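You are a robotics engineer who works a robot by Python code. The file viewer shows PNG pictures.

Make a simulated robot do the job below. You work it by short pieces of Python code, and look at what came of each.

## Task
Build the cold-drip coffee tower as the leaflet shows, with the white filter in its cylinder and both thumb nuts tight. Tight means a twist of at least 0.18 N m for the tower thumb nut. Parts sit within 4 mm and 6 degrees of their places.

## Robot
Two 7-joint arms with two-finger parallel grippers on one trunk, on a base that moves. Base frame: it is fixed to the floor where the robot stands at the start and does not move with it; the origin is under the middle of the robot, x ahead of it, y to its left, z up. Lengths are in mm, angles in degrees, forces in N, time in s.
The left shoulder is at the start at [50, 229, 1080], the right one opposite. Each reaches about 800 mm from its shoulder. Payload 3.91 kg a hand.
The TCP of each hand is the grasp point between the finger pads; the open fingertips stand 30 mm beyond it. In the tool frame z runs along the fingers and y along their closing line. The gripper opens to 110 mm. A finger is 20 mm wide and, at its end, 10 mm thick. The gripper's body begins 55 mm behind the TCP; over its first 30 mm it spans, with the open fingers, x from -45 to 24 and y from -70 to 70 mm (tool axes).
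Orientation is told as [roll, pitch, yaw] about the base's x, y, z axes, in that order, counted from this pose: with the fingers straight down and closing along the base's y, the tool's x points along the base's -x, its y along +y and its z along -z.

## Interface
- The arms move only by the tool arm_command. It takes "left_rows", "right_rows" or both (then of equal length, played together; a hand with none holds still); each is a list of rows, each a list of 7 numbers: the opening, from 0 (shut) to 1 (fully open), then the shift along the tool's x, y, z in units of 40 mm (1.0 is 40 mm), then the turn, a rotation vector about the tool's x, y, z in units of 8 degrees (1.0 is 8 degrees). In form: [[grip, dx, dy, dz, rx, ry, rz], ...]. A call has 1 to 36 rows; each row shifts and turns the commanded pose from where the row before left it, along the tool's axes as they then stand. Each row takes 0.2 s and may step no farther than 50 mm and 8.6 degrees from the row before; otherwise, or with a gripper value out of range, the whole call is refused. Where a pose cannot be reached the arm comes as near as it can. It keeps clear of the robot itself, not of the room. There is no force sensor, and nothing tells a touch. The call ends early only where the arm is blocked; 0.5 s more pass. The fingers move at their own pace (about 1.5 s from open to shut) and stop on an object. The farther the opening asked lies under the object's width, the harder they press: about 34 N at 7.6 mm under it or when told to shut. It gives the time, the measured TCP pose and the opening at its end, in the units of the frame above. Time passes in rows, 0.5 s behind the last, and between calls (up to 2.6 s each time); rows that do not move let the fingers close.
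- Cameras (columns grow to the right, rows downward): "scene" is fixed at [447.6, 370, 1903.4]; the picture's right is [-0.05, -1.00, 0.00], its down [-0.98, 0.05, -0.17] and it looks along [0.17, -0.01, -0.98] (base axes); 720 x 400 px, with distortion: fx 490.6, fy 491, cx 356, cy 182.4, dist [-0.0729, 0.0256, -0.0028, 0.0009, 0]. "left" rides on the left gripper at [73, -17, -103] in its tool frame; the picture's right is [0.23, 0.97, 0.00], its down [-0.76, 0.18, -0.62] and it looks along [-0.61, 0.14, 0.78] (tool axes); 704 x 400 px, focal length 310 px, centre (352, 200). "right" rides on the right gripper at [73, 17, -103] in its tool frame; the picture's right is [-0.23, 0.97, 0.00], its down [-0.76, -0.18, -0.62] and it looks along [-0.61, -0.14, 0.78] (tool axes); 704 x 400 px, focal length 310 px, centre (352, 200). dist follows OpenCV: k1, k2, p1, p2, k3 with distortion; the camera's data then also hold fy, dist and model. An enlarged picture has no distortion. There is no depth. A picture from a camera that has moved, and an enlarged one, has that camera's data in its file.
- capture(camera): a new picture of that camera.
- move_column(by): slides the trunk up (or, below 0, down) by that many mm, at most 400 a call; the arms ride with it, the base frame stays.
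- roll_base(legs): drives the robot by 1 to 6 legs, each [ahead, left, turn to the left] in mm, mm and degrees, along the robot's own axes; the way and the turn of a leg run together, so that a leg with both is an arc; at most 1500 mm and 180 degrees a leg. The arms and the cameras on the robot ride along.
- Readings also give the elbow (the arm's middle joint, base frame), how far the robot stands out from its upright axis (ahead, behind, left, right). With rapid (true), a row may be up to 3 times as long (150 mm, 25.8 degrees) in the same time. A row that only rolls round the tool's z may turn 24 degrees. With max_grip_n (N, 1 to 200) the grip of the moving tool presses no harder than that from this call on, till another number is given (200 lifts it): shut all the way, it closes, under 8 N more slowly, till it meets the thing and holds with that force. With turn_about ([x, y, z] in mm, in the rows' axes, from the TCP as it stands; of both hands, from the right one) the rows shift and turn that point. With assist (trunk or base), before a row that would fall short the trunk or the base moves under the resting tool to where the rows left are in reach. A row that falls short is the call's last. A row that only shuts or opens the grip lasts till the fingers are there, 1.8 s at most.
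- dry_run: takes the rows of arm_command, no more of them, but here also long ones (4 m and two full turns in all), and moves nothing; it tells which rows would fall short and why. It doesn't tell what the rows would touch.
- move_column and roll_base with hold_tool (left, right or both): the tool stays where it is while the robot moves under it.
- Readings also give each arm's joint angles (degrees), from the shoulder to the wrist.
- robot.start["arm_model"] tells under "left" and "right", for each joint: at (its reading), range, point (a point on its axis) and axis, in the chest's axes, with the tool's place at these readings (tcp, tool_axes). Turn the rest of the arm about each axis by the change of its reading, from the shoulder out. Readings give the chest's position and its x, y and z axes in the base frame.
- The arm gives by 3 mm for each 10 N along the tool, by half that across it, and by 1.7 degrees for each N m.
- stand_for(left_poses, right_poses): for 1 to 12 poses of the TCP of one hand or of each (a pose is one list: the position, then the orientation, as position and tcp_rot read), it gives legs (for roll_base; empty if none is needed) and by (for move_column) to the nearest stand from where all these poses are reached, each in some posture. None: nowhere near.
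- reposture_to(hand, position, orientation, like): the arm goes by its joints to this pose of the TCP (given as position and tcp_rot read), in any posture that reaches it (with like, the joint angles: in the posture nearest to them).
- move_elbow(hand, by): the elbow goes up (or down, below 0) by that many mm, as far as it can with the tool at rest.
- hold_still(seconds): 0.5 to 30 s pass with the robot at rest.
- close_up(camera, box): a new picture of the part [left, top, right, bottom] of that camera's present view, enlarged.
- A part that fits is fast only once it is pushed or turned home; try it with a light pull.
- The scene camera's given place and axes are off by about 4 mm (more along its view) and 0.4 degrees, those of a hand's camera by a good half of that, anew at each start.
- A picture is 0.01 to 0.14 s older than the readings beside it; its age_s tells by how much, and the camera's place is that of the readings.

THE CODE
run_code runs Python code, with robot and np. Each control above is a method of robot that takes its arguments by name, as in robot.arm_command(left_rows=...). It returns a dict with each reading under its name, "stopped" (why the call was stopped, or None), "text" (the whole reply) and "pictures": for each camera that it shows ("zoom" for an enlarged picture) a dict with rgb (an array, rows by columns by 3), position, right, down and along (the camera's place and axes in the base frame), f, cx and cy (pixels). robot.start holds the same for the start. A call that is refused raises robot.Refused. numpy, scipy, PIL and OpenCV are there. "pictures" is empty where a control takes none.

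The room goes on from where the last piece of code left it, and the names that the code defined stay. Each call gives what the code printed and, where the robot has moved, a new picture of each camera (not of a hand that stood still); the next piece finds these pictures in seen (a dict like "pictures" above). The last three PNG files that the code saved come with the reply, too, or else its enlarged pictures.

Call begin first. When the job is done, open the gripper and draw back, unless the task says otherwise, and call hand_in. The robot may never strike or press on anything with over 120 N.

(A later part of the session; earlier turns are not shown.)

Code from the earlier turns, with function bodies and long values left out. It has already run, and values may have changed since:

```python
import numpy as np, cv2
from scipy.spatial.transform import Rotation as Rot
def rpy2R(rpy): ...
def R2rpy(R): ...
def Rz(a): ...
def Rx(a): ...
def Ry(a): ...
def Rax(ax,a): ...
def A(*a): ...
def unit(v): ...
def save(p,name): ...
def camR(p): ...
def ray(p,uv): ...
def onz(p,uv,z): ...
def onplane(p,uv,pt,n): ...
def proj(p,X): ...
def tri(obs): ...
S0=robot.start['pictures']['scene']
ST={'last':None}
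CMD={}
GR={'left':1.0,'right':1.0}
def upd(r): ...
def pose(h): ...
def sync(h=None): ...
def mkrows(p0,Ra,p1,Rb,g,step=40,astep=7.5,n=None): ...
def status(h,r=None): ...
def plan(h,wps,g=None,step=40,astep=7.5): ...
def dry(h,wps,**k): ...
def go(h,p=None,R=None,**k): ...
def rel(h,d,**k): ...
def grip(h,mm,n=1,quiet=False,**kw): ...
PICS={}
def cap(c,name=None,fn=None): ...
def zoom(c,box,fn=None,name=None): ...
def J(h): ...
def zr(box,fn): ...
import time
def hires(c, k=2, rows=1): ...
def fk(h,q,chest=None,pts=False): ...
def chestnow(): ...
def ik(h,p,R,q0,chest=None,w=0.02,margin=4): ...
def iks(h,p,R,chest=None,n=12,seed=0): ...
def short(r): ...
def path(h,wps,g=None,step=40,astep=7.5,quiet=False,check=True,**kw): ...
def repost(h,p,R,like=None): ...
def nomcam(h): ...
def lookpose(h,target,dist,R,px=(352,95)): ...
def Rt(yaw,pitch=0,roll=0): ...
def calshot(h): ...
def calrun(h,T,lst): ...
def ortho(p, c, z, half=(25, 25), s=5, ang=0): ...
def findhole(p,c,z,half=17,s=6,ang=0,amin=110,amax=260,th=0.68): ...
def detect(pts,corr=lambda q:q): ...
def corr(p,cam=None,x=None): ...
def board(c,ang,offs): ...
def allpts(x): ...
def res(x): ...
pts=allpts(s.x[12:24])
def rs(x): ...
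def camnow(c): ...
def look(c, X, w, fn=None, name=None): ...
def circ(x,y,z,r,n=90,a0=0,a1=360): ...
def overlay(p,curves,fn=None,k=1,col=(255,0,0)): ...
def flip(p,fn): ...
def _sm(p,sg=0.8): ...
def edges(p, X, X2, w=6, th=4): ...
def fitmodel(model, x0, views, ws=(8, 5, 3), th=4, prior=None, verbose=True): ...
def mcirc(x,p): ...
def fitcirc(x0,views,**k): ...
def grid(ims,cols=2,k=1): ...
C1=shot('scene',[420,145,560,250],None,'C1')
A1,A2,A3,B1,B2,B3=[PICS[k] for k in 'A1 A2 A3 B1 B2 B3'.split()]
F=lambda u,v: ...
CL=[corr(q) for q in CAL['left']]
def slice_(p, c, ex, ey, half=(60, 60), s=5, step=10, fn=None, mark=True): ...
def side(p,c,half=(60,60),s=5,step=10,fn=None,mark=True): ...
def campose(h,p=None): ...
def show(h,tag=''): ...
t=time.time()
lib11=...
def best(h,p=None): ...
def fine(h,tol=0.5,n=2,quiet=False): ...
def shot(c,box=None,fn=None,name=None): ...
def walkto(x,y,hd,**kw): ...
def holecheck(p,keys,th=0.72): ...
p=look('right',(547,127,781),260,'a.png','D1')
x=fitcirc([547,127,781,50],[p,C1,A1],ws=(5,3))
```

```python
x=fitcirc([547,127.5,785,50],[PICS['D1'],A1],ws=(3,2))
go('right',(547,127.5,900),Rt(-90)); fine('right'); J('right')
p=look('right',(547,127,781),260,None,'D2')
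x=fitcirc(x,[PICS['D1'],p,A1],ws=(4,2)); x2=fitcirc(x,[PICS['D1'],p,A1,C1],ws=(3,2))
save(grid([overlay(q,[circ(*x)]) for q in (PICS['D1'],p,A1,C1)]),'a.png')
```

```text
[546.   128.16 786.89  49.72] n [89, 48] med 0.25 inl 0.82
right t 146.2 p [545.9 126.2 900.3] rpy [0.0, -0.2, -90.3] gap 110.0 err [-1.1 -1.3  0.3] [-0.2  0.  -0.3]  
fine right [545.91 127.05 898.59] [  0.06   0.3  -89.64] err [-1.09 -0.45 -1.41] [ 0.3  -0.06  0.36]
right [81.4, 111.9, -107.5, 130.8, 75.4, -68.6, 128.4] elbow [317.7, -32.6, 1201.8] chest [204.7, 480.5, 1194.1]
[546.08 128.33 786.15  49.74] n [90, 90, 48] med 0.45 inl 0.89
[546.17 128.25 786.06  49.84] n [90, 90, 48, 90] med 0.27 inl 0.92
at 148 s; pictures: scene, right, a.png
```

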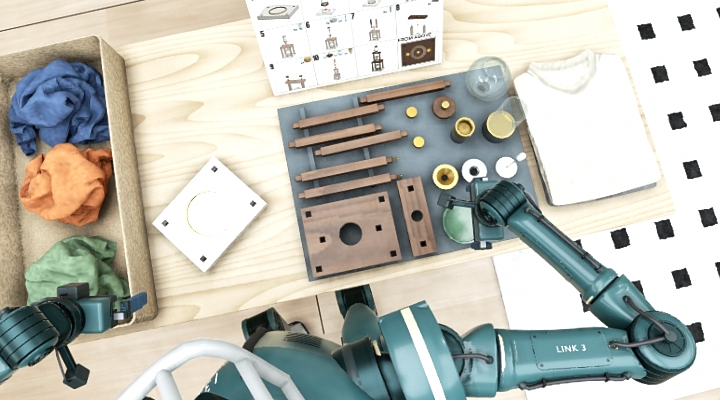

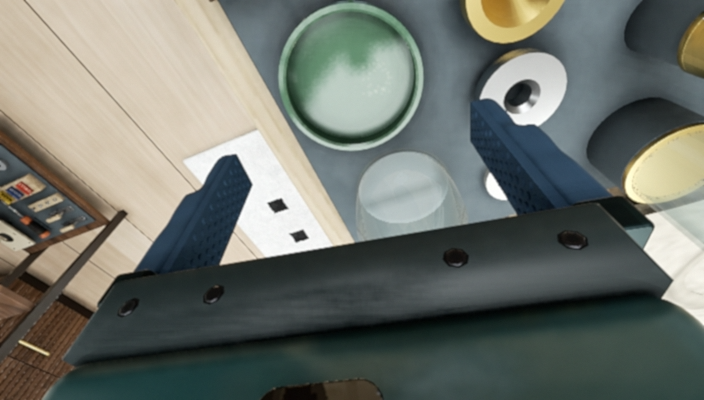

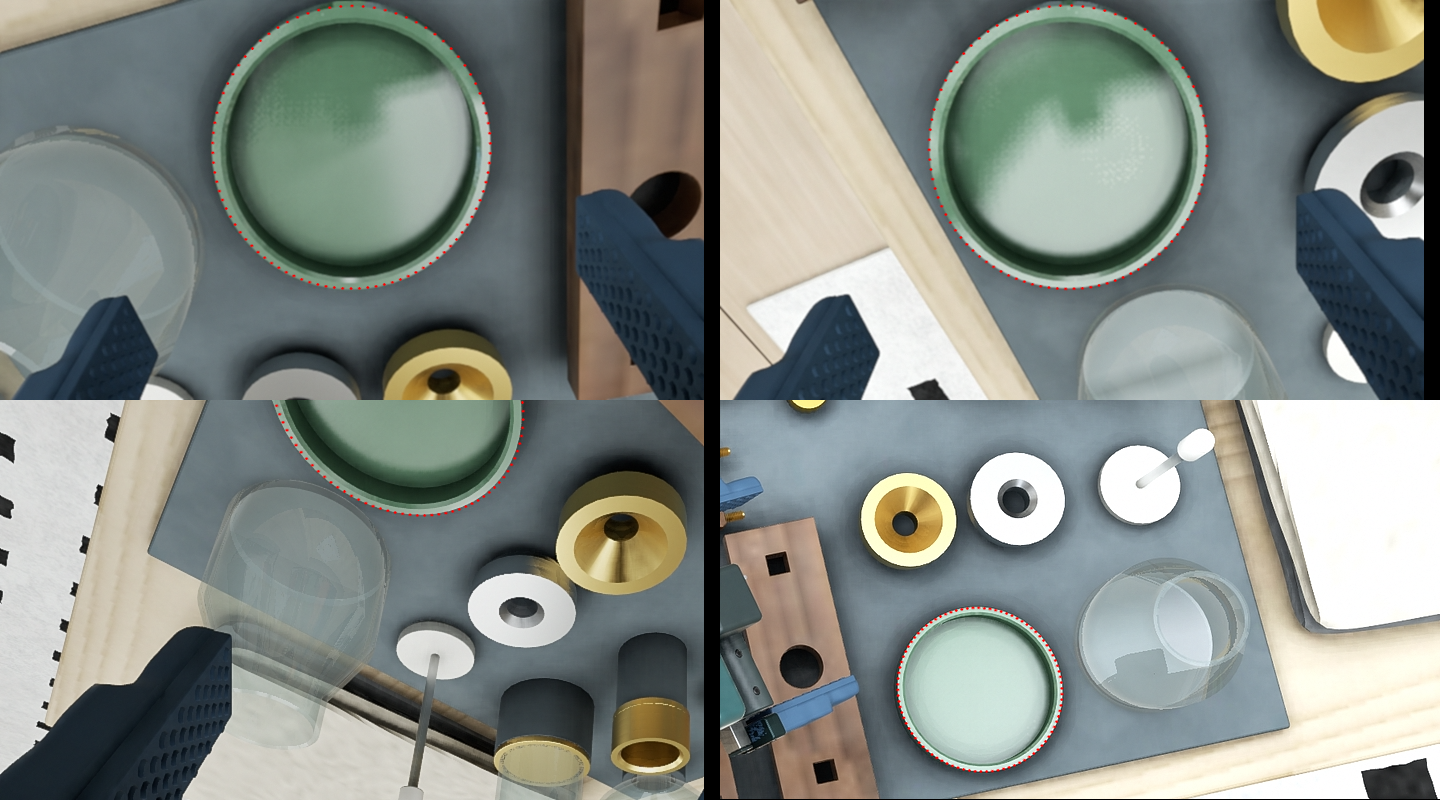

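```python
dry('right',[((546,128,805),None),((546,128,900),None),((591,714,900),Rt(20)),((591,714,822),None)])
go('right',(546.1,128.3,835)); fine('right')
go('right',(546.1,128.3,805),step=12)
grip('right',0,max_grip_n=20); grip('right',0,n=2)
rel('right',(0,0,40),step=15)
p=shot('right',[150,0,560,233],'a.png')
```

```text
every row is in reach
right t 148.5 p [546.7 127.3 835.5] rpy [0.0, 0.3, -89.6] gap 110.0 err [ 0.6 -1.   0.5] [0.3 0.  0.4]  
fine right [546.13 128.62 835.  ] [ -0.02  -0.   -90.07] err [0.03 0.32 0.  ] [-0.    0.02 -0.07]
right t 150.6 p [546.2 127.9 804.9] rpy [0.0, 0.0, -90.1] gap 110.0 err [ 0.1 -0.4 -0.1] [ 0.   0.  -0.1]  
right t 151.5 p [546.2 127.9 804.9] rpy [0.0, 0.0, -90.1] gap 99.2 err [ 0.1 -0.4 -0.1] [ 0.   0.  -0.1]  
right t 152.0 p [546.2 127.9 804.9] rpy [0.0, 0.0, -90.1] gap 99.2 err [ 0.1 -0.4 -0.1] [ 0.   0.  -0.1]  
right t 153.0 p [546.5 127.4 845.5] rpy [0.0, 0.0, -90.1] gap 99.2 err [ 0.4 -0.9  0.5] [ 0.   0.  -0.1]
at 153 s; pictures: scene, right, a.png
```

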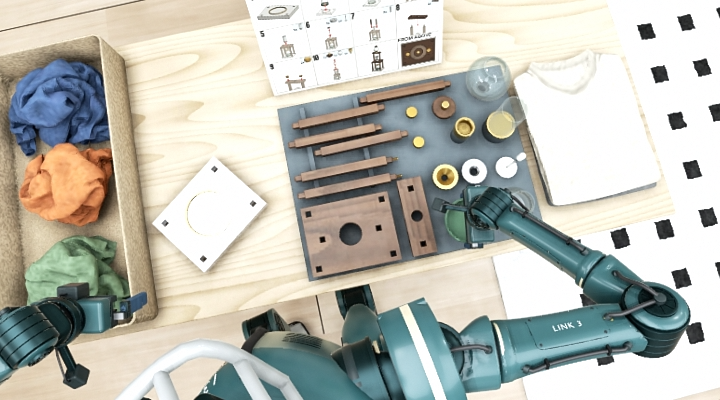

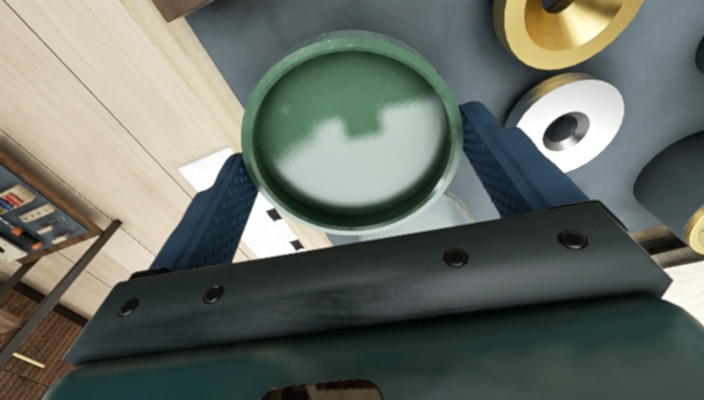

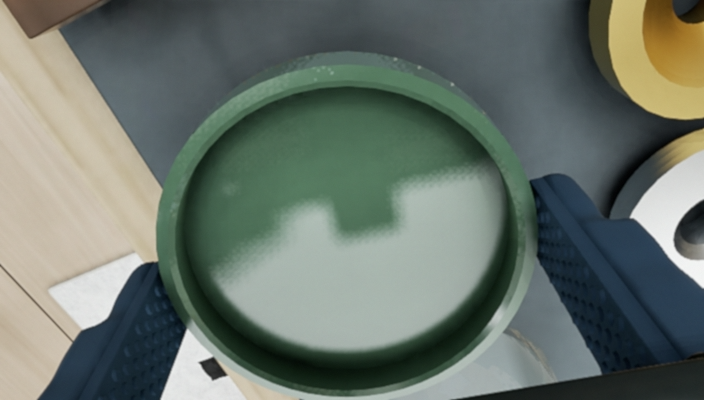

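```python
def intool(p,X): P,R=p['tcp']; return R.T@(A(X)-P)
P,R=p['tcp']; x=fitcirc([P[0],P[1],P[2]-19,50],[p],ws=(5,3),prior=[50,50,50,.01]); print('in tool',intool(p,x[:3]))
Sc=corr(S0,'scene')
print(tri([(Sc,(131,320)),(CL[0],(1392,290))]), tri([(Sc,(156,317)),(CL[0],(1200,184))]))
for z in (900,): print(onz(Sc,(135,320),z),onz(Sc,(100,38),z))
path('right',[((546,128,900),None),((580,450,900),Rt(-30)),((591,714,870),Rt(20))]); fine('right'); J('right')
p=shot('right',[100,0,610,290],'a.png'); holecheck(p,['b0','b1','b2','b3'])
```

```text
[545.5  128.02 825.34  50.  ] n [77] med 0.14 inl 0.99
in tool [-0.15  0.05 19.81]
(array([363.29, 841.97, 890.74]), [2.35, 2.35]) (array([359.7 , 844.62, 763.61]), [0.35, 0.35])
[365.36 831.22 900.  ] [984.   934.04 900.  ]
right t 157.0 p [591.3 714.8 867.1] rpy [0.0, -0.1, 20.3] gap 99.2 err [ 0.3  0.8 -2.9] [ 0.03 -0.09  0.3 ]  
fine right [590.14 713.87 870.7 ] [-0.43  0.01 19.99] err [-0.86 -0.13  0.7 ] [-0.41 -0.14 -0.01]
right [78.5, -7.3, -102.0, 66.8, 83.3, -76.5, 73.7] elbow [587.5, 423.5, 1136.9] chest [207.5, 479.9, 1200.5]
b1 [0.35 0.13] 12.7 12.7
b3 [ 0.3  -0.05] 12.7 12.5
at 159 s; pictures: scene, right, a.png
```

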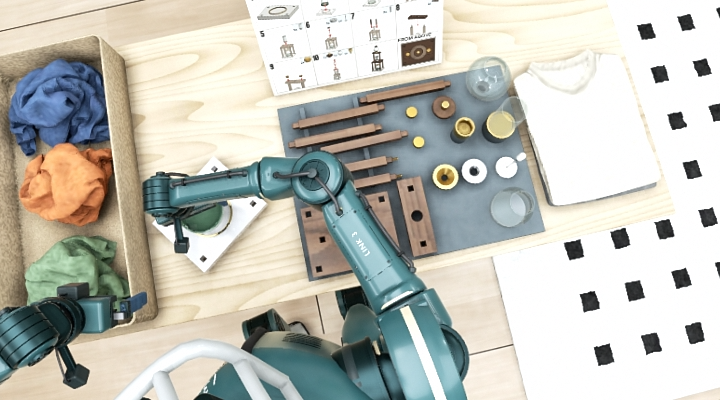

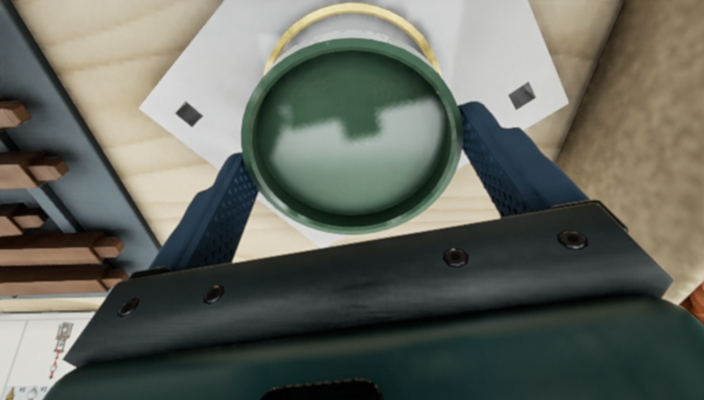

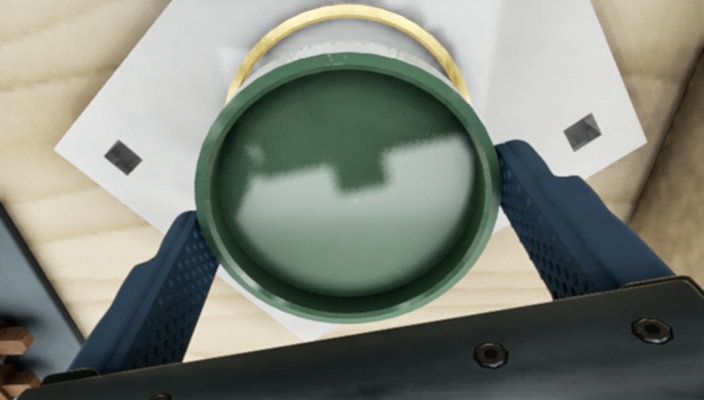

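```python
TC=A(591.1,714.0); TA=46.65; ZB=786.0
go('right',(*TC,831),step=15); fine('right')
p=shot('right',[60,0,660,340],'a.png'); d=holecheck(p,['b0','b1','b2','b3'])
P,R=p['tcp']; x=fitcirc([P[0],P[1],P[2]-19.8,50],[p],ws=(5,3),prior=[50,50,50,.01]); print('in tool',intool(p,x[:3]))
```

```text
right t 159.6 p [588.5 713.5 831.3] rpy [-0.4, 0.2, 20.1] gap 99.2 err [-2.6 -0.5  0.3] [-0.44  0.05  0.1 ]  
fine right [591.75 714.04 831.5 ] [ 0.27  0.31 19.96] err [0.65 0.04 0.5 ] [ 0.15  0.38 -0.04]
b1 [ 0.48 -0.46] 12.7 12.7
b3 [ 0.59 -0.1 ] 12.7 12.7
[591.84 714.21 811.14  50.  ] n [88] med 0.24 inl 0.93
in tool [-0.25  0.04 20.37]
at 161 s; pictures: scene, right, a.png
```

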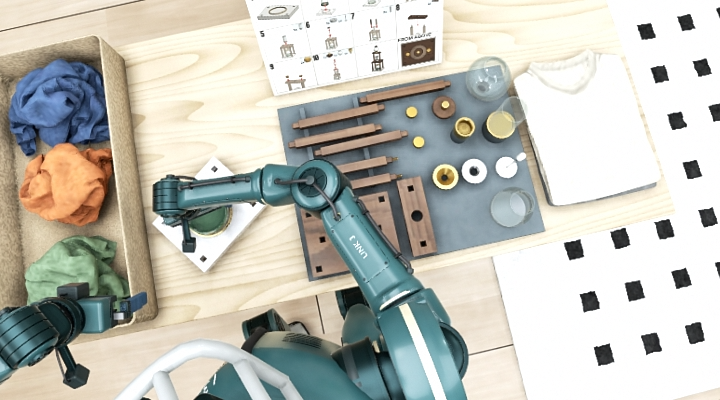

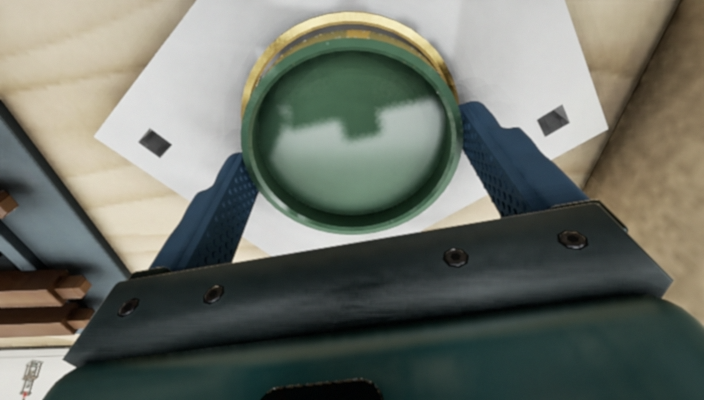

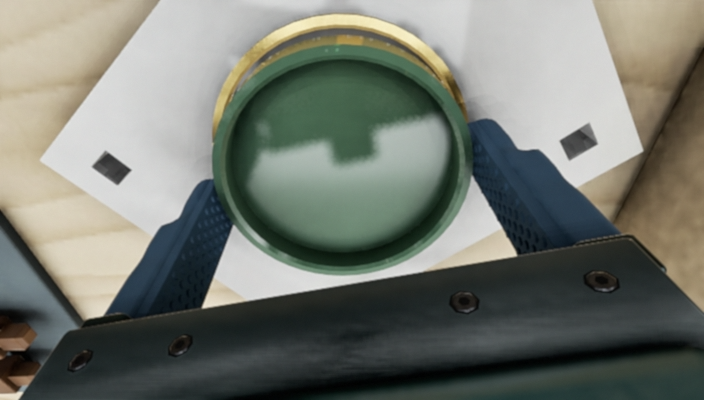

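```python
go('right',(*TC,822),step=3); upd(robot.hold_still(seconds=.5)); print(best('right')[0])
p=shot('right',[60,0,660,340],'a.png'); d=holecheck(p,['b0','b1','b2','b3'])
P,R=p['tcp']; x=fitcirc([P[0],P[1],P[2]-19.8,50],[p],ws=(5,3),prior=[50,50,50,.01]); print('in tool',intool(p,x[:3]))
grip('right',110); rel('right',(0,0,30),step=12); rel('right',(0,0,70))
p=look('right',(*TC,800),260,'b.png'); x=fitcirc([*TC,804,50],[p],ws=(5,3),prior=[50,50,50,.01]); holecheck(p,['b0','b1','b2','b3'])
```

```text
right t 162.1 p [591.2 712.9 823.1] rpy [0.2, 0.4, 20.0] gap 99.2 err [ 0.1 -1.1  1.1] [ 0.05  0.44 -0.  ]  
[592.33 713.58 822.76]
b1 [ 0.53 -0.04] 12.7 12.5
b3 [ 0.73 -0.69] 12.7 12.7
[592.41 713.71 802.38  50.  ] n [89] med 0.26 inl 0.88
in tool [-0.25  0.01 20.38]
right t 163.1 p [591.3 713.  823.1] rpy [0.2, 0.3, 20.0] gap 109.9 err [ 0.2 -1.   1.1] [ 0.09  0.35 -0.  ]  
right t 164.1 p [590.8 713.7 852. ] rpy [0.2, 0.3, 20.0] gap 109.9 err [-0.3 -0.3  0. ] [ 0.09  0.35 -0.  ]  
right t 165.1 p [591.8 713.3 923.2] rpy [0.2, 0.3, 20.0] gap 109.9 err [ 0.7 -0.7  1.2] [ 0.09  0.35 -0.  ]  
[591.25 713.61 802.63  50.  ] n [85] med 0.51 inl 0.84
b0 [ 0.36 -0.34] 12.7 12.7
b1 [ 0.59 -0.1 ] 12.7 12.7
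b3 [ 0.73 -0.69] 12.7 12.7
at 165 s; pictures: scene, right, a.png, b.png
```

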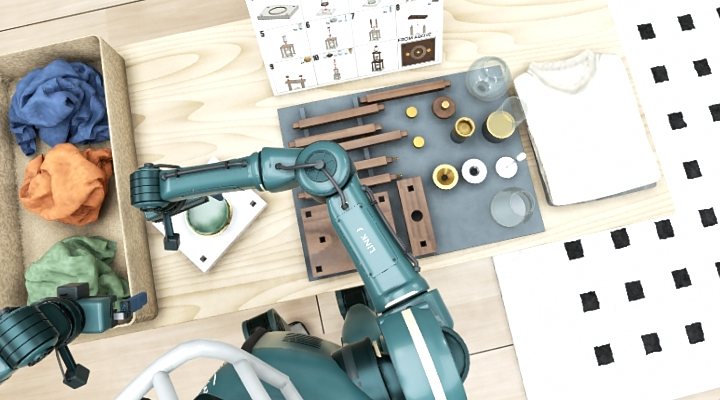

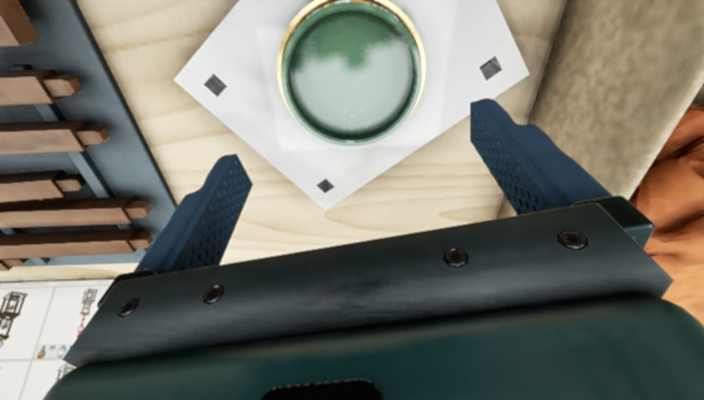

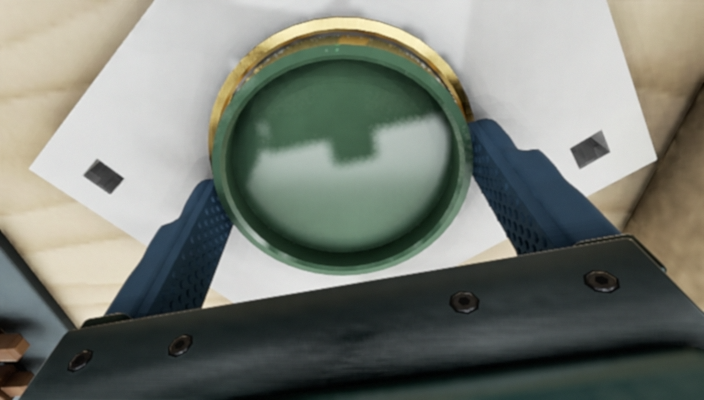

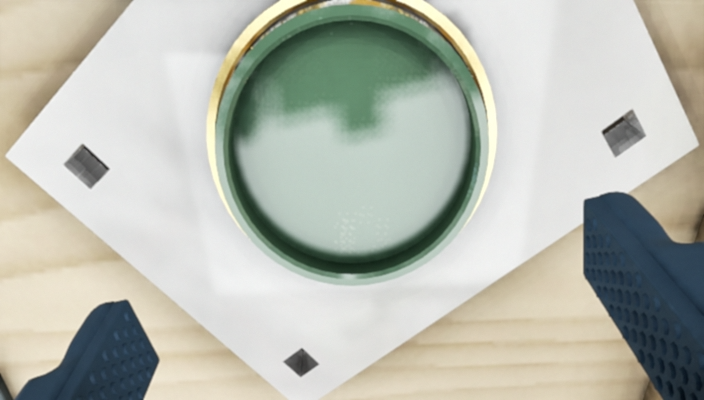

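```python
xi=fitcirc([591.2,713.7,802.6,46],[p],ws=(3,2),prior=[50,50,.01,50])
path('right',[((580,450,980),Rt(0)),((560,22,980),Rt(0))]); fine('right'); J('right')
E1=look('right',(572,22,830),200,None,'E1')
go('right',(572,30,980),Rt(-80)); fine('right')
E2=look('right',(572,22,830),200,None,'E2')
cs=[circ(573,22,877,27),circ(572,22,770,44)]
save(grid([overlay(q,cs) for q in (E1,E2,A1,B1)]),'a.png')
```

```text
[591.67 713.59 802.6   46.63] n [87] med 0.09 inl 1.0
right t 169.1 p [559.9  21.1 979.8] rpy [0.3, 0.3, 0.0] gap 109.9 err [-0.1 -0.9 -0.2] [ 0.3  0.3 -0. ]  
fine right [560.53  21.88 979.82] [-0.12  0.02  0.02] err [ 0.53 -0.12 -0.18] [-0.12  0.02  0.02]
right [94.0, 122.1, -98.3, 117.6, 85.7, -86.7, 13.3] elbow [262.3, -27.2, 1189.0] chest [204.5, 480.2, 1203.1]
right t 173.4 p [572.2  29.  979.3] rpy [0.0, -0.3, -79.8] gap 109.9 err [ 0.2 -1.  -0.7] [-0.3  -0.05  0.2 ]  
fine right [570.71  30.33 979.81] [  0.15   0.17 -80.26] err [-1.29  0.33 -0.19] [ 0.2  -0.12 -0.26]
at 175 s; pictures: scene, right, a.png
```

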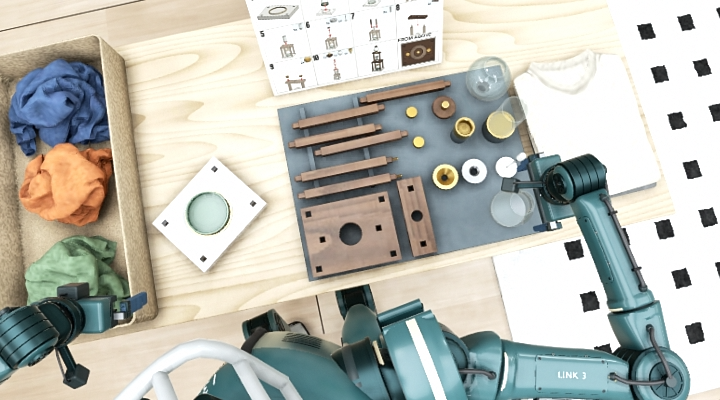

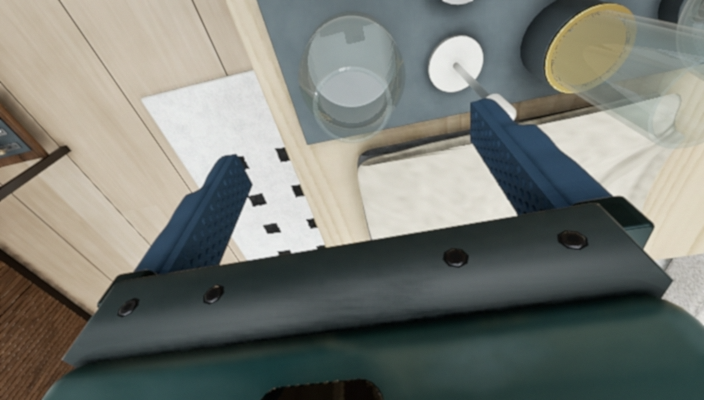

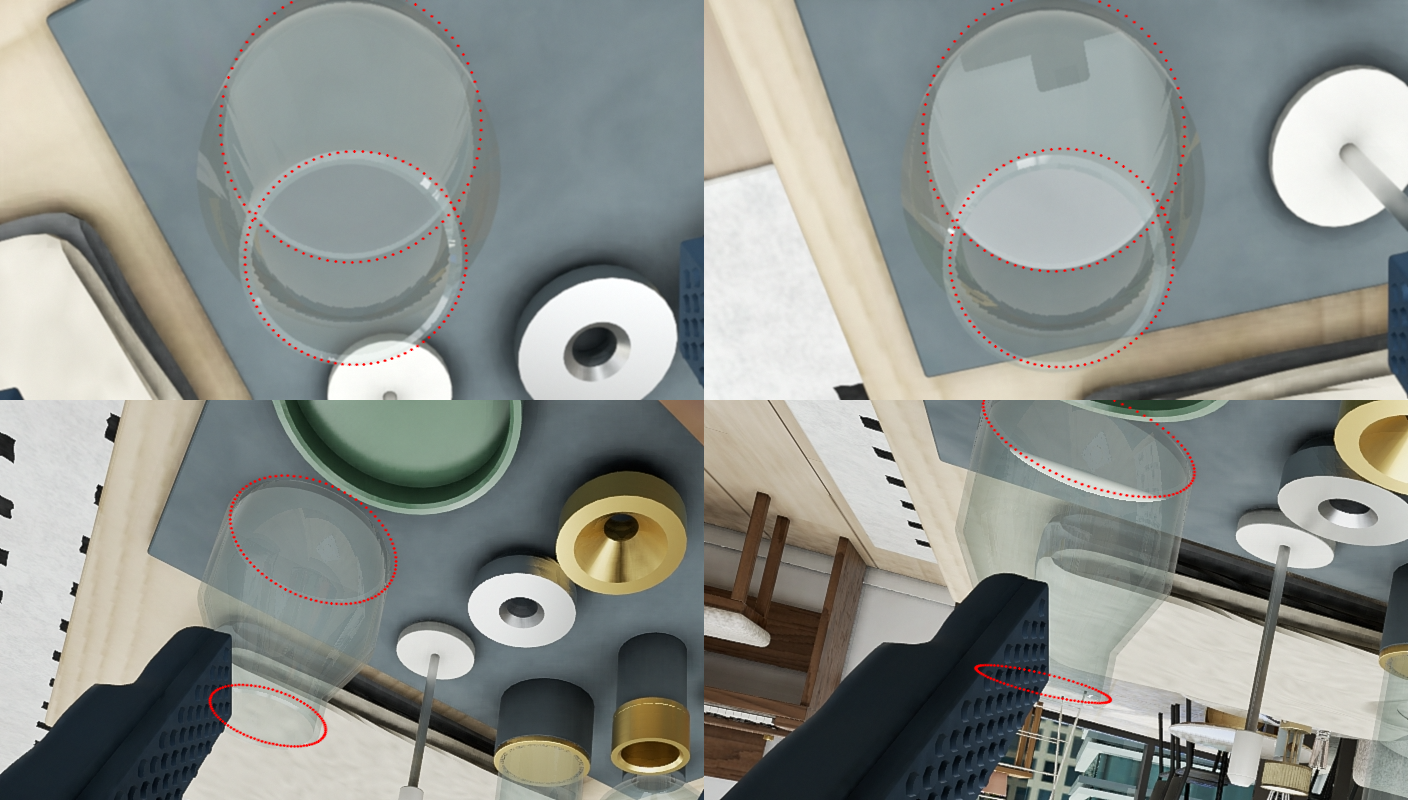

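```python
x=fitcirc([572,21.5,877.5,27.5],[E1,E2,C1],ws=(4,2),th=1.5)
x2=fitcirc([*x[:2],824,45],[E1,E2,C1],ws=(5,3),th=1.2,prior=[.3,.3,10,10])
cs=[circ(*x),circ(*x2)]
save(grid([overlay(q,cs) for q in (E1,E2)]+[side(B1,(*x[:2],820),(70,65),3),side(A1,(*x[:2],820),(70,65),3)]),'a.png')
```

```text
[571.36  21.64 879.4   26.86] n [78, 90, 89] med 0.31 inl 0.85
[571.49  21.27 821.7   44.65] n [82, 85, 81] med 0.89 inl 0.52
at 175 s; pictures: a.png
```

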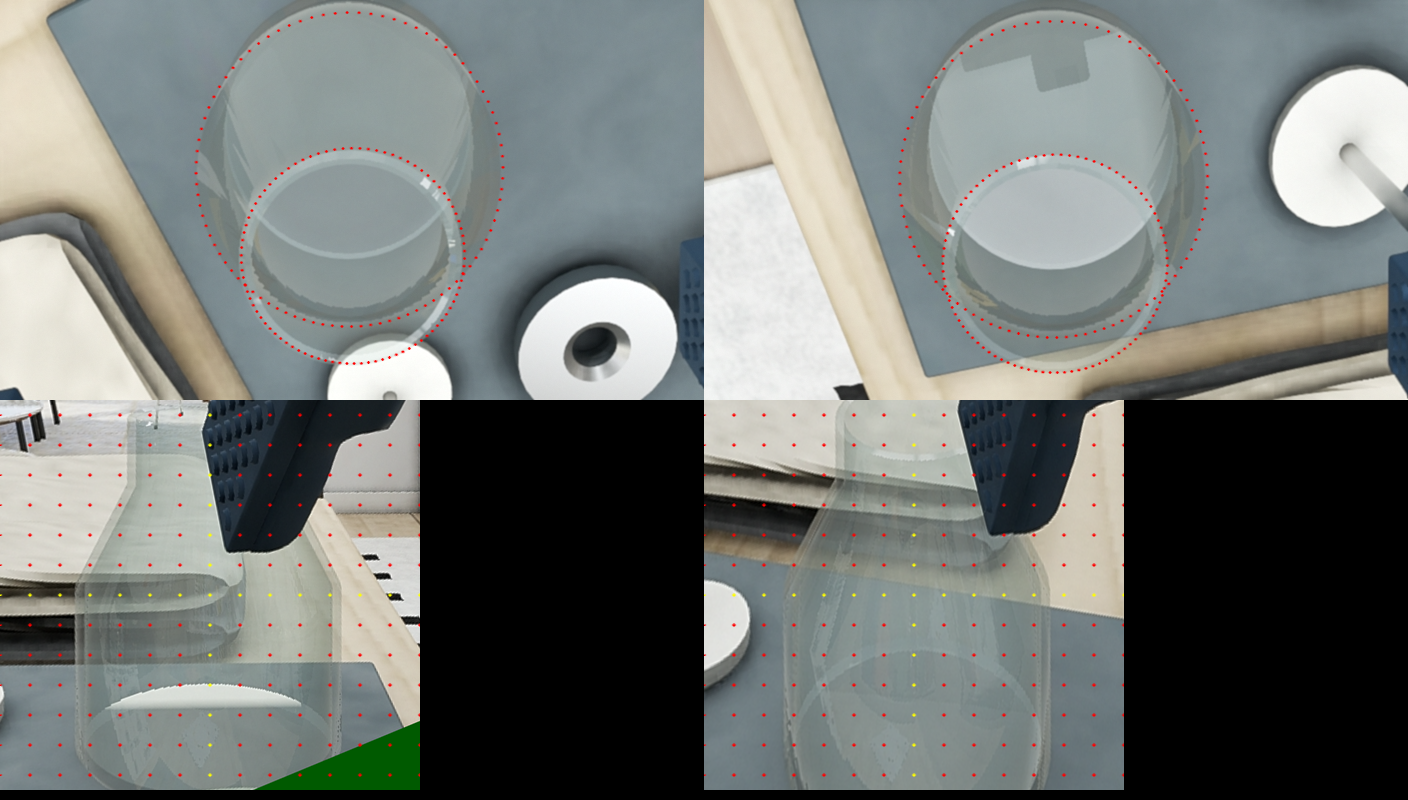

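```python
go('right',(571.8,21.8,980),Rt(5))
go('right',(571.8,21.8,870),step=25); fine('right')
go('right',(571.8,21.8,834),step=12); fine('right',n=1)
grip('right',0,max_grip_n=15); grip('right',0,n=2)
rel('right',(0,0,30),step=10)
p=shot('right',[150,0,560,233],'a.png')
```

```text
right t 178.8 p [571.1  21.3 981.4] rpy [0.2, 0.0, 5.0] gap 109.9 err [-0.7 -0.5  1.4] [0.2  0.02 0.  ]  
right t 180.4 p [571.4  19.7 869.9] rpy [0.2, -0.1, 4.9] gap 109.9 err [-0.4 -2.1 -0.1] [ 0.21 -0.08 -0.1 ]  
fine right [571.81  21.6  869.72] [-0.21  0.09  4.89] err [ 0.01 -0.2  -0.28] [-0.22  0.07 -0.11]
right t 183.1 p [569.7  20.8 834.9] rpy [-0.3, 0.1, 4.8] gap 109.9 err [-2.1 -1.   0.9] [-0.31  0.07 -0.2 ]  
fine right [572.33  22.4  833.87] [0.18 0.02 5.17] err [ 0.53  0.6  -0.13] [0.18 0.04 0.17]
right t 186.1 p [572.6  21.6 834.6] rpy [0.1, 0.1, 5.2] gap 86.6 err [ 0.8 -0.2  0.6] [0.09 0.11 0.2 ]  
right t 186.6 p [572.6  21.6 834.6] rpy [0.1, 0.1, 5.2] gap 86.6 err [ 0.8 -0.2  0.6] [0.09 0.11 0.2 ]  
right t 187.6 p [571.   21.7 866. ] rpy [0.1, 0.1, 5.2] gap 86.6 err [-0.8 -0.1  2. ] [0.09 0.11 0.2 ]
at 188 s; pictures: scene, right, a.png
```

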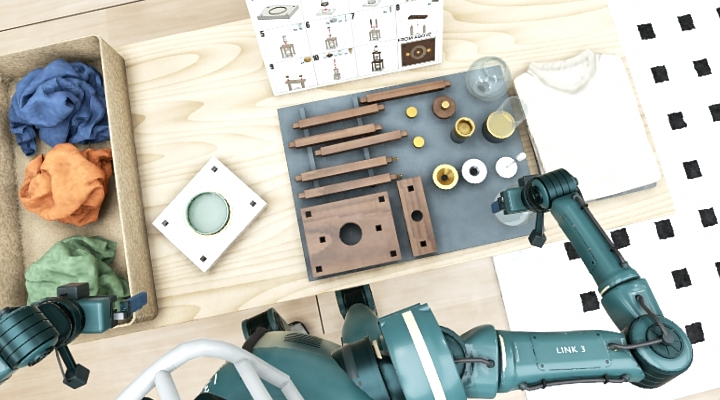

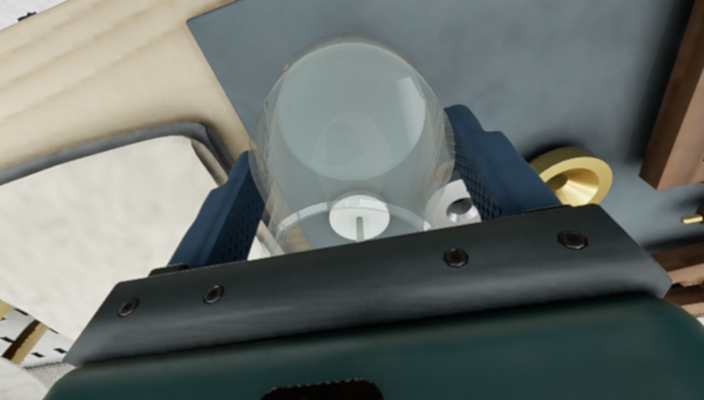

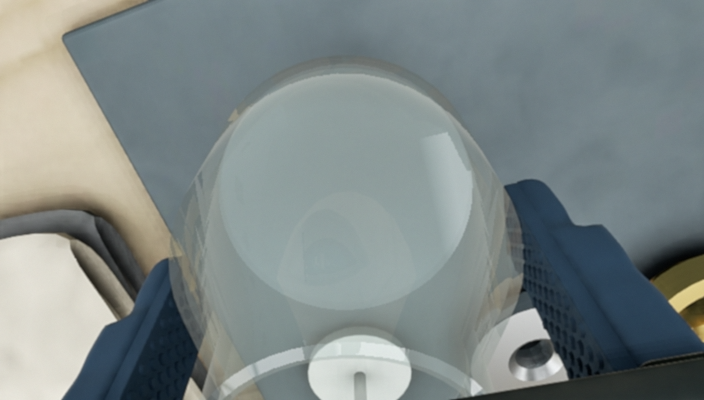

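```python
xf=fitcirc([571.8,21.8,773,41.5],[E1,E2],ws=(4,2),th=1.5)
P,R=p['tcp']; x=fitcirc([P[0],P[1],P[2]-834+xf[2],xf[3]],[p],ws=(5,3),th=1.5,prior=[50,50,50,.01]); print('in tool',intool(p,x[:3]))
path('right',[((560,22,930),None),((580,450,930),Rt(10)),((*TC,900),Rt(20))],step=30)
go('left',(470,815,990),Rt(-40,-33)); J('left')
go('right',(*TC,875),step=15); fine('right')
p=shot('right',[60,0,660,340],'a.png'); d=holecheck(p,['b0','b1','b2','b3'])
q=look('left',(*TC,830),300); side(q,(*TC,830),(100,70),4,fn='b.png');
```

```text
[571.52  21.33 774.23  41.03] n [79, 89] med 0.4 inl 0.86
[571.36  22.24 805.14  41.03] n [87] med 0.2 inl 0.85
in tool [ 0.16 -0.05 60.  ]
right t 193.6 p [590.3 715.1 900.3] rpy [0.1, -0.1, 20.1] gap 86.6 err [-0.8  1.1  0.3] [ 0.13 -0.06  0.1 ]  
left t 195.5 p [471.1 812.9 988.7] rpy [0.2, -33.1, -40.2] gap 109.8 err [ 1.1 -2.1 -1.3] [ 0.06 -0.18 -0.09]  
left [99.0, 86.0, -111.4, 134.9, 87.3, -48.0, -10.7] elbow [131.0, 1019.8, 1201.7] chest [204.4, 479.3, 1201.3]
right t 196.2 p [589.4 714.8 876. ] rpy [0.0, -0.2, 20.1] gap 86.6 err [-1.7  0.8  1. ] [ 0.07 -0.19  0.1 ]  
fine right [590.32 714.39 875.92] [ 0.16 -0.2  19.94] err [-0.78  0.39  0.92] [ 0.22 -0.13 -0.06]
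b0 [-0.41 -0.19] 12.5 12.3
b1 [-0.34  0.04] 12.6 12.7
b3 [ 0.01 -0.24] 12.7 12.7
at 198 s; pictures: scene, right, left, a.png, b.png
```

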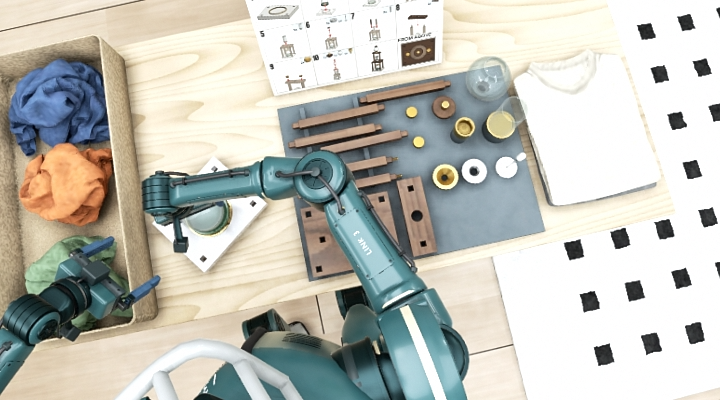

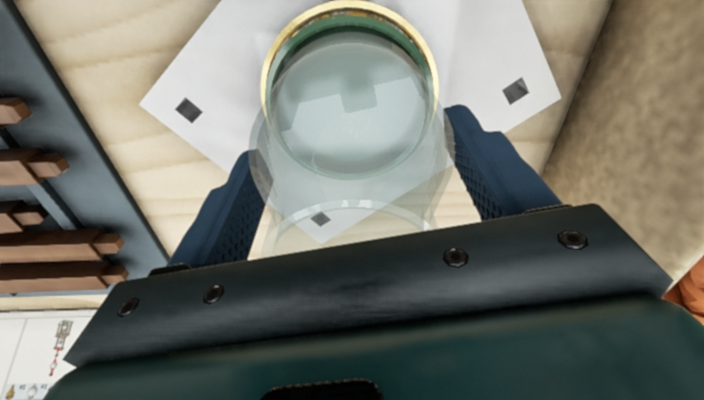

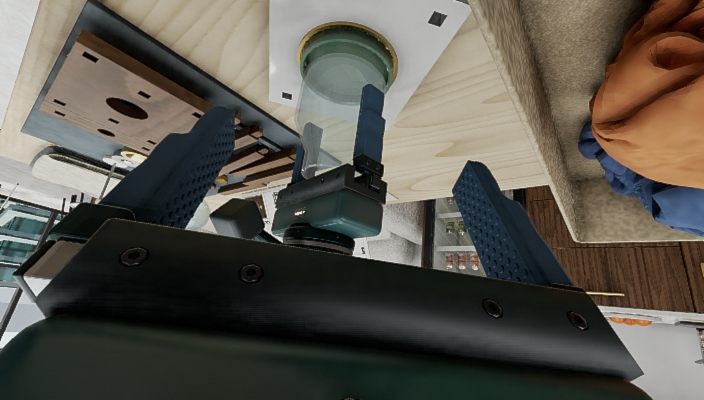

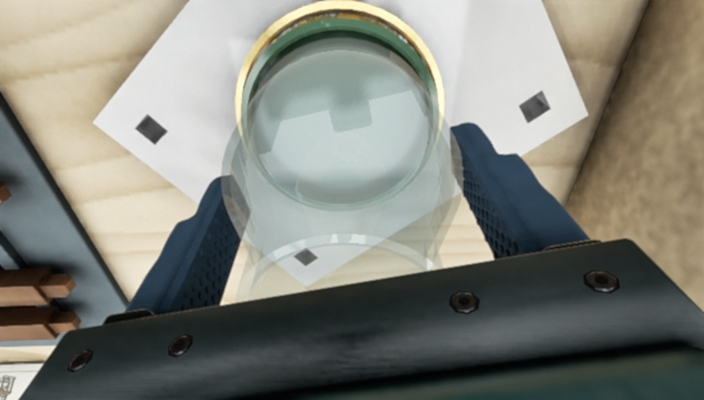

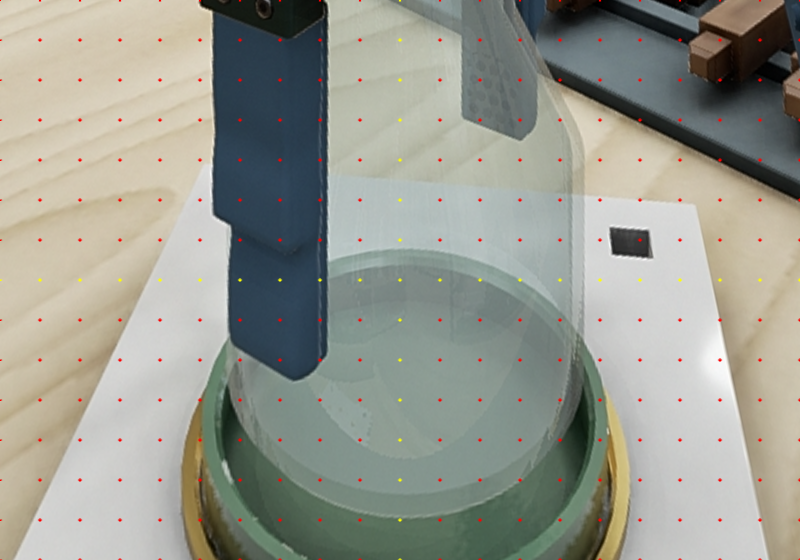

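```python
lib12=r'''
def descend(h,z1,dz=2.0,stop=1.8,xy=None):
    # go down in small steps; ends when the measured height lags by more than stop
    lag=0
    while CMD[h][0][2]>z1+1e-6:
        c=CMD[h][0].copy(); c[2]=max(z1,c[2]-dz)
        rows,p,R=plan(h,[(c,None)]); r=upd(robot.arm_command(**{h+'_rows':rows+[[GR[h],0,0,0,0,0,0]]})); CMD[h]=(p,R)
        P,Rm=best(h); e=P-c; lag=e[2]; pf,_=fk(h,r[h+'_joint angles'])
        print('z',round(c[2],1),'err',e,'fk',pf-c,np.degrees(Rot.from_matrix(Rm@R.T).as_rotvec()),r[h+'_finger_gap'],r['stopped'] or '')
        if r['stopped']: sync(h); break
        if lag>stop: break
    return lag
'''
exec(lib12)
go('right',(591.3,713.9,862),step=5)
descend('right',851)
q=look('left',(*TC,830),300); side(q,(*TC,830),(100,70),4,fn='b.png');
```

```text
right t 198.7 p [591.5 713.2 863. ] rpy [0.1, -0.1, 20.1] gap 86.6 err [ 0.2 -0.7  1. ] [ 0.13 -0.06  0.1 ]  
z 860.0 err [-0.06 -1.45  1.4 ] fk [-0.98 -2.28  2.18] [ 0.13  0.02 -0.02] 86.6 
z 858.0 err [ 0.5  -1.02  1.76] fk [-0.55 -2.85  2.16] [ 0.04 -0.08 -0.03] 86.6 
z 856.0 err [ 0.37 -1.4   1.43] fk [-0.91 -2.77  1.61] [ 0.12 -0.13 -0.09] 86.6 
z 854.0 err [-0.54 -0.67  0.89] fk [-0.97 -2.42  1.73] [ 0.09 -0.08  0.04] 86.6 
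z 852.0 err [-0.32 -0.53  2.36] fk [-0.58 -2.06  3.5 ] [ 0.16 -0.04  0.04] 86.6
at 202 s; pictures: scene, right, b.png
```

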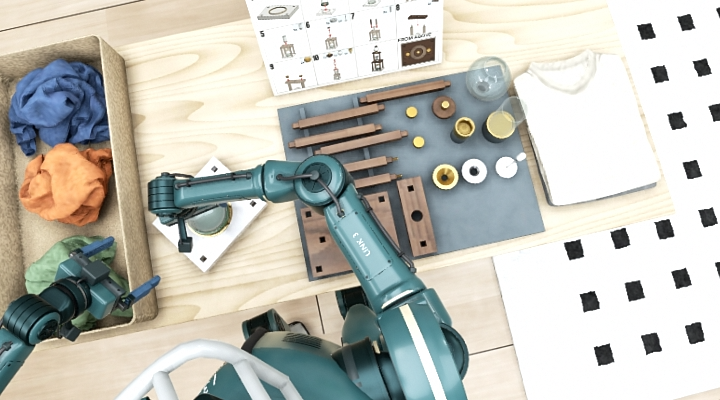

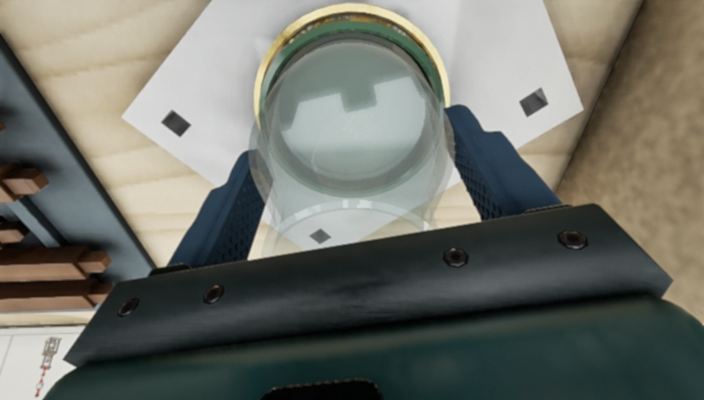

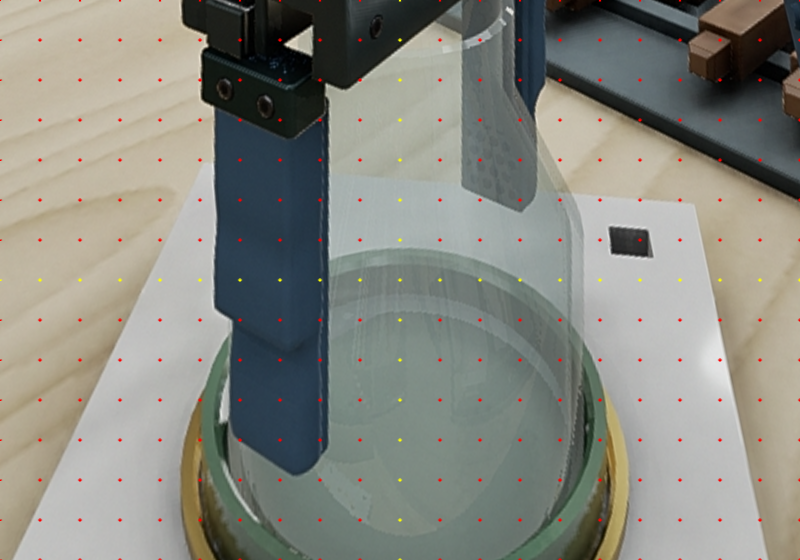

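```python
go('right',(591.3,713.9,853.5))
grip('right',110); rel('right',(0,0,50),step=15); rel('right',(0,0,75))
p=look('right',(*TC,860),200,None); holecheck(p,['b0','b1','b2','b3']); q=look('left',(*TC,870),240)
xc=fitcirc([*TC,899,27],[p,q],ws=(5,3),th=1.5); 
ims=[overlay(k,[circ(*xc)]) for k in (p,q)]
path('right',[((600,450,980),Rt(10)),((650.6,164.2,900),Rt(5))]); fine('right')
p=look('right',(650.6,164.2,790),160); x=fitcirc([650.6,164.2,794.4,29.1],[p,A1,A2,C1],ws=(5,3))
ims+=[overlay(p,[circ(*x)]),side(A1,(*x[:2],785),(70,40),5)]; save(grid(ims),'a.png')
```

```text
right t 201.9 p [590.7 713.3 854.8] rpy [0.1, -0.1, 20.1] gap 86.6 err [-0.6 -0.6  1.3] [ 0.13 -0.06  0.1 ]  
right t 202.7 p [591.2 712.8 854.9] rpy [0.1, -0.1, 20.1] gap 109.8 err [-0.1 -1.1  1.4] [ 0.13 -0.06  0.1 ]  
right t 204.0 p [592.  711.9 905.8] rpy [0.1, -0.1, 20.1] gap 109.8 err [ 0.7 -2.   2.3] [ 0.13 -0.06  0.1 ]  
right t 204.8 p [592.2 710.1 979.4] rpy [0.1, -0.1, 20.1] gap 109.8 err [ 0.9 -3.8  0.9] [ 0.13 -0.06  0.1 ]  
b0 [-0.04 -0.77] 12.8 12.7
b1 [ 0.14 -0.82] 12.7 12.7
b3 [-0.03 -1.  ] 12.8 12.7
[591.24 712.59 899.76  27.04] n [90, 85] med 0.38 inl 0.76
right t 208.3 p [653.6 163.2 900.5] rpy [0.2, 0.2, 5.3] gap 109.8 err [ 3.  -1.   0.5] [0.18 0.22 0.3 ]  
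fine right [650.03 163.43 899.61] [0.08 0.11 5.19] err [-0.57 -0.77 -0.39] [0.07 0.12 0.19]
[650.81 163.96 794.13  29.14] n [90, 90, 62, 90] med 0.23 inl 0.89
at 210 s; pictures: scene, right, a.png
```

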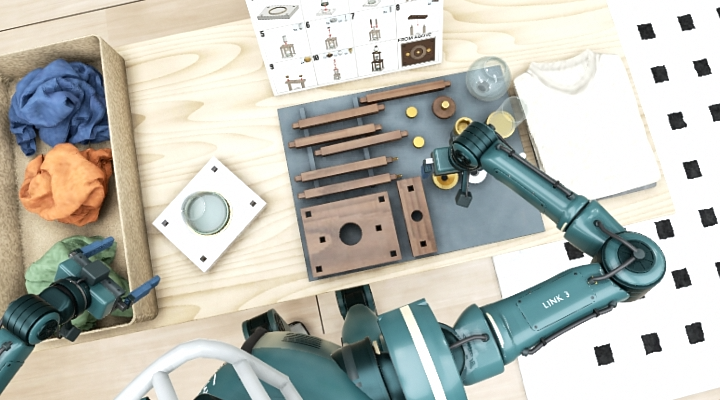

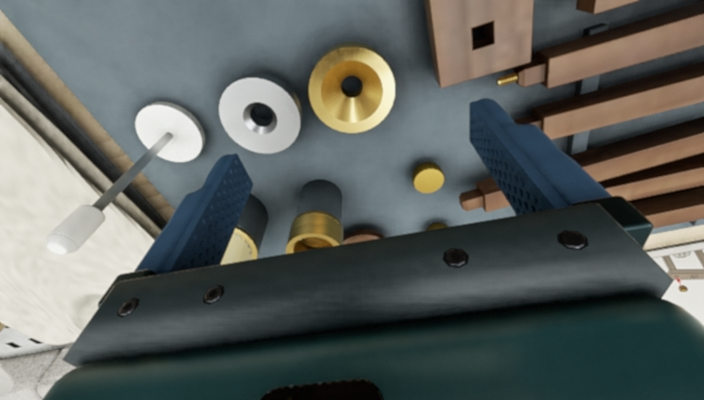

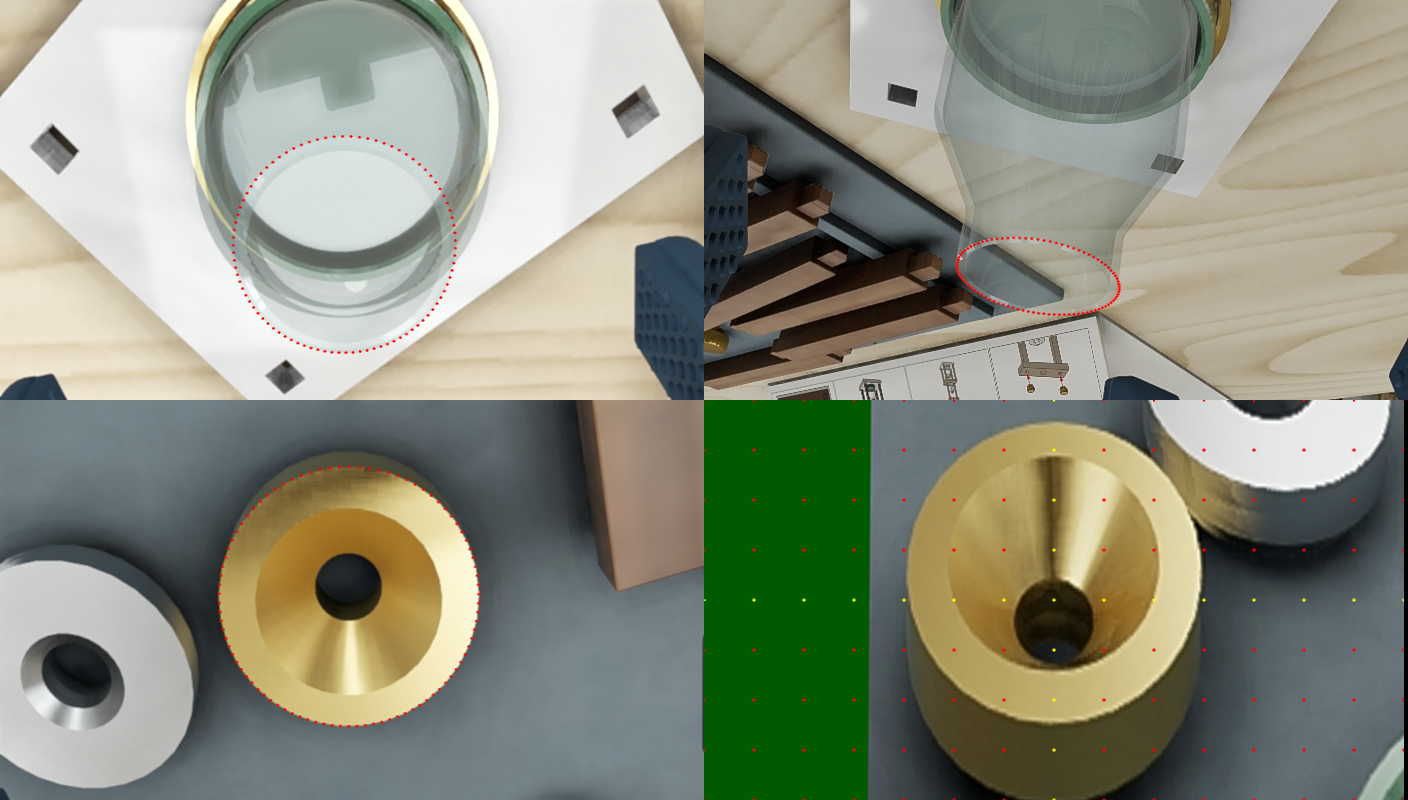

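```python
CARC=xc.copy()
go('right',(650.8,164,880),Rt(-81),g=80/110)
go('right',(650.8,164,835),step=20); fine('right')
go('right',(650.8,164,809),step=10)
grip('right',0,max_grip_n=15); grip('right',0,n=2); print(best('right')[0])
rel('right',(0,0,40),step=15)
p=shot('right',[200,30,510,206]); P,R=p['tcp']; x=fitcirc([P[0],P[1],P[2]-15,29.1],[p],ws=(5,3),prior=[50,50,50,.01]); print('in tool',intool(p,x[:3])); overlay(p,[circ(*x)],'a.png')
path('right',[((640,200,980),Rt(-60)),((600,450,980),Rt(-10)),((591.2,713.3,965),Rt(20))],step=35); fine('right')
q=look('left',(*TC,920),240); side(q,(591.2,713.3,920),(70,50),5,fn='b.png');
```

```text
right t 212.7 p [650.5 163.7 880.1] rpy [-0.2, -0.3, -81.1] gap 79.6 err [-0.3 -0.3  0.1] [-0.33  0.15 -0.1 ]  
right t 213.6 p [649.9 163.1 834.7] rpy [-0.3, -0.2, -81.1] gap 79.6 err [-0.9 -0.9 -0.3] [-0.24  0.27 -0.1 ]  
fine right [651.28 164.74 834.59] [  0.07   0.04 -81.1 ] err [ 0.48  0.74 -0.41] [ 0.05 -0.06 -0.1 ]
right t 216.4 p [651.3 162.1 808.8] rpy [0.1, 0.1, -81.1] gap 79.6 err [ 0.5 -1.9 -0.2] [ 0.11 -0.08 -0.1 ]  
right t 218.2 p [651.2 162.1 808.8] rpy [0.1, 0.1, -81.1] gap 55.7 err [ 0.4 -1.9 -0.2] [ 0.11 -0.08 -0.1 ]  
right t 218.7 p [651.2 162.1 808.8] rpy [0.1, 0.1, -81.1] gap 55.7 err [ 0.4 -1.9 -0.2] [ 0.11 -0.08 -0.1 ]  
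[651.57 163.62 809.08]
right t 219.7 p [651.  161.9 849. ] rpy [0.1, 0.0, -81.1] gap 55.7 err [ 0.2 -2.1  0. ] [ 0.02 -0.1  -0.1 ]  
[650.23 163.06 835.35  29.1 ] n [71] med 0.24 inl 0.89
in tool [ 1.01 -0.07 14.23]
right t 224.2 p [589.8 711.9 965.9] rpy [0.1, -0.4, 20.2] gap 55.7 err [-1.4 -1.4  0.9] [ 0.23 -0.34  0.2 ]  
fine right [591.16 714.18 963.83] [ 0.    0.28 20.08] err [-0.04  0.88 -1.17] [-0.1   0.27  0.08]
at 226 s; pictures: scene, right, a.png, b.png
```

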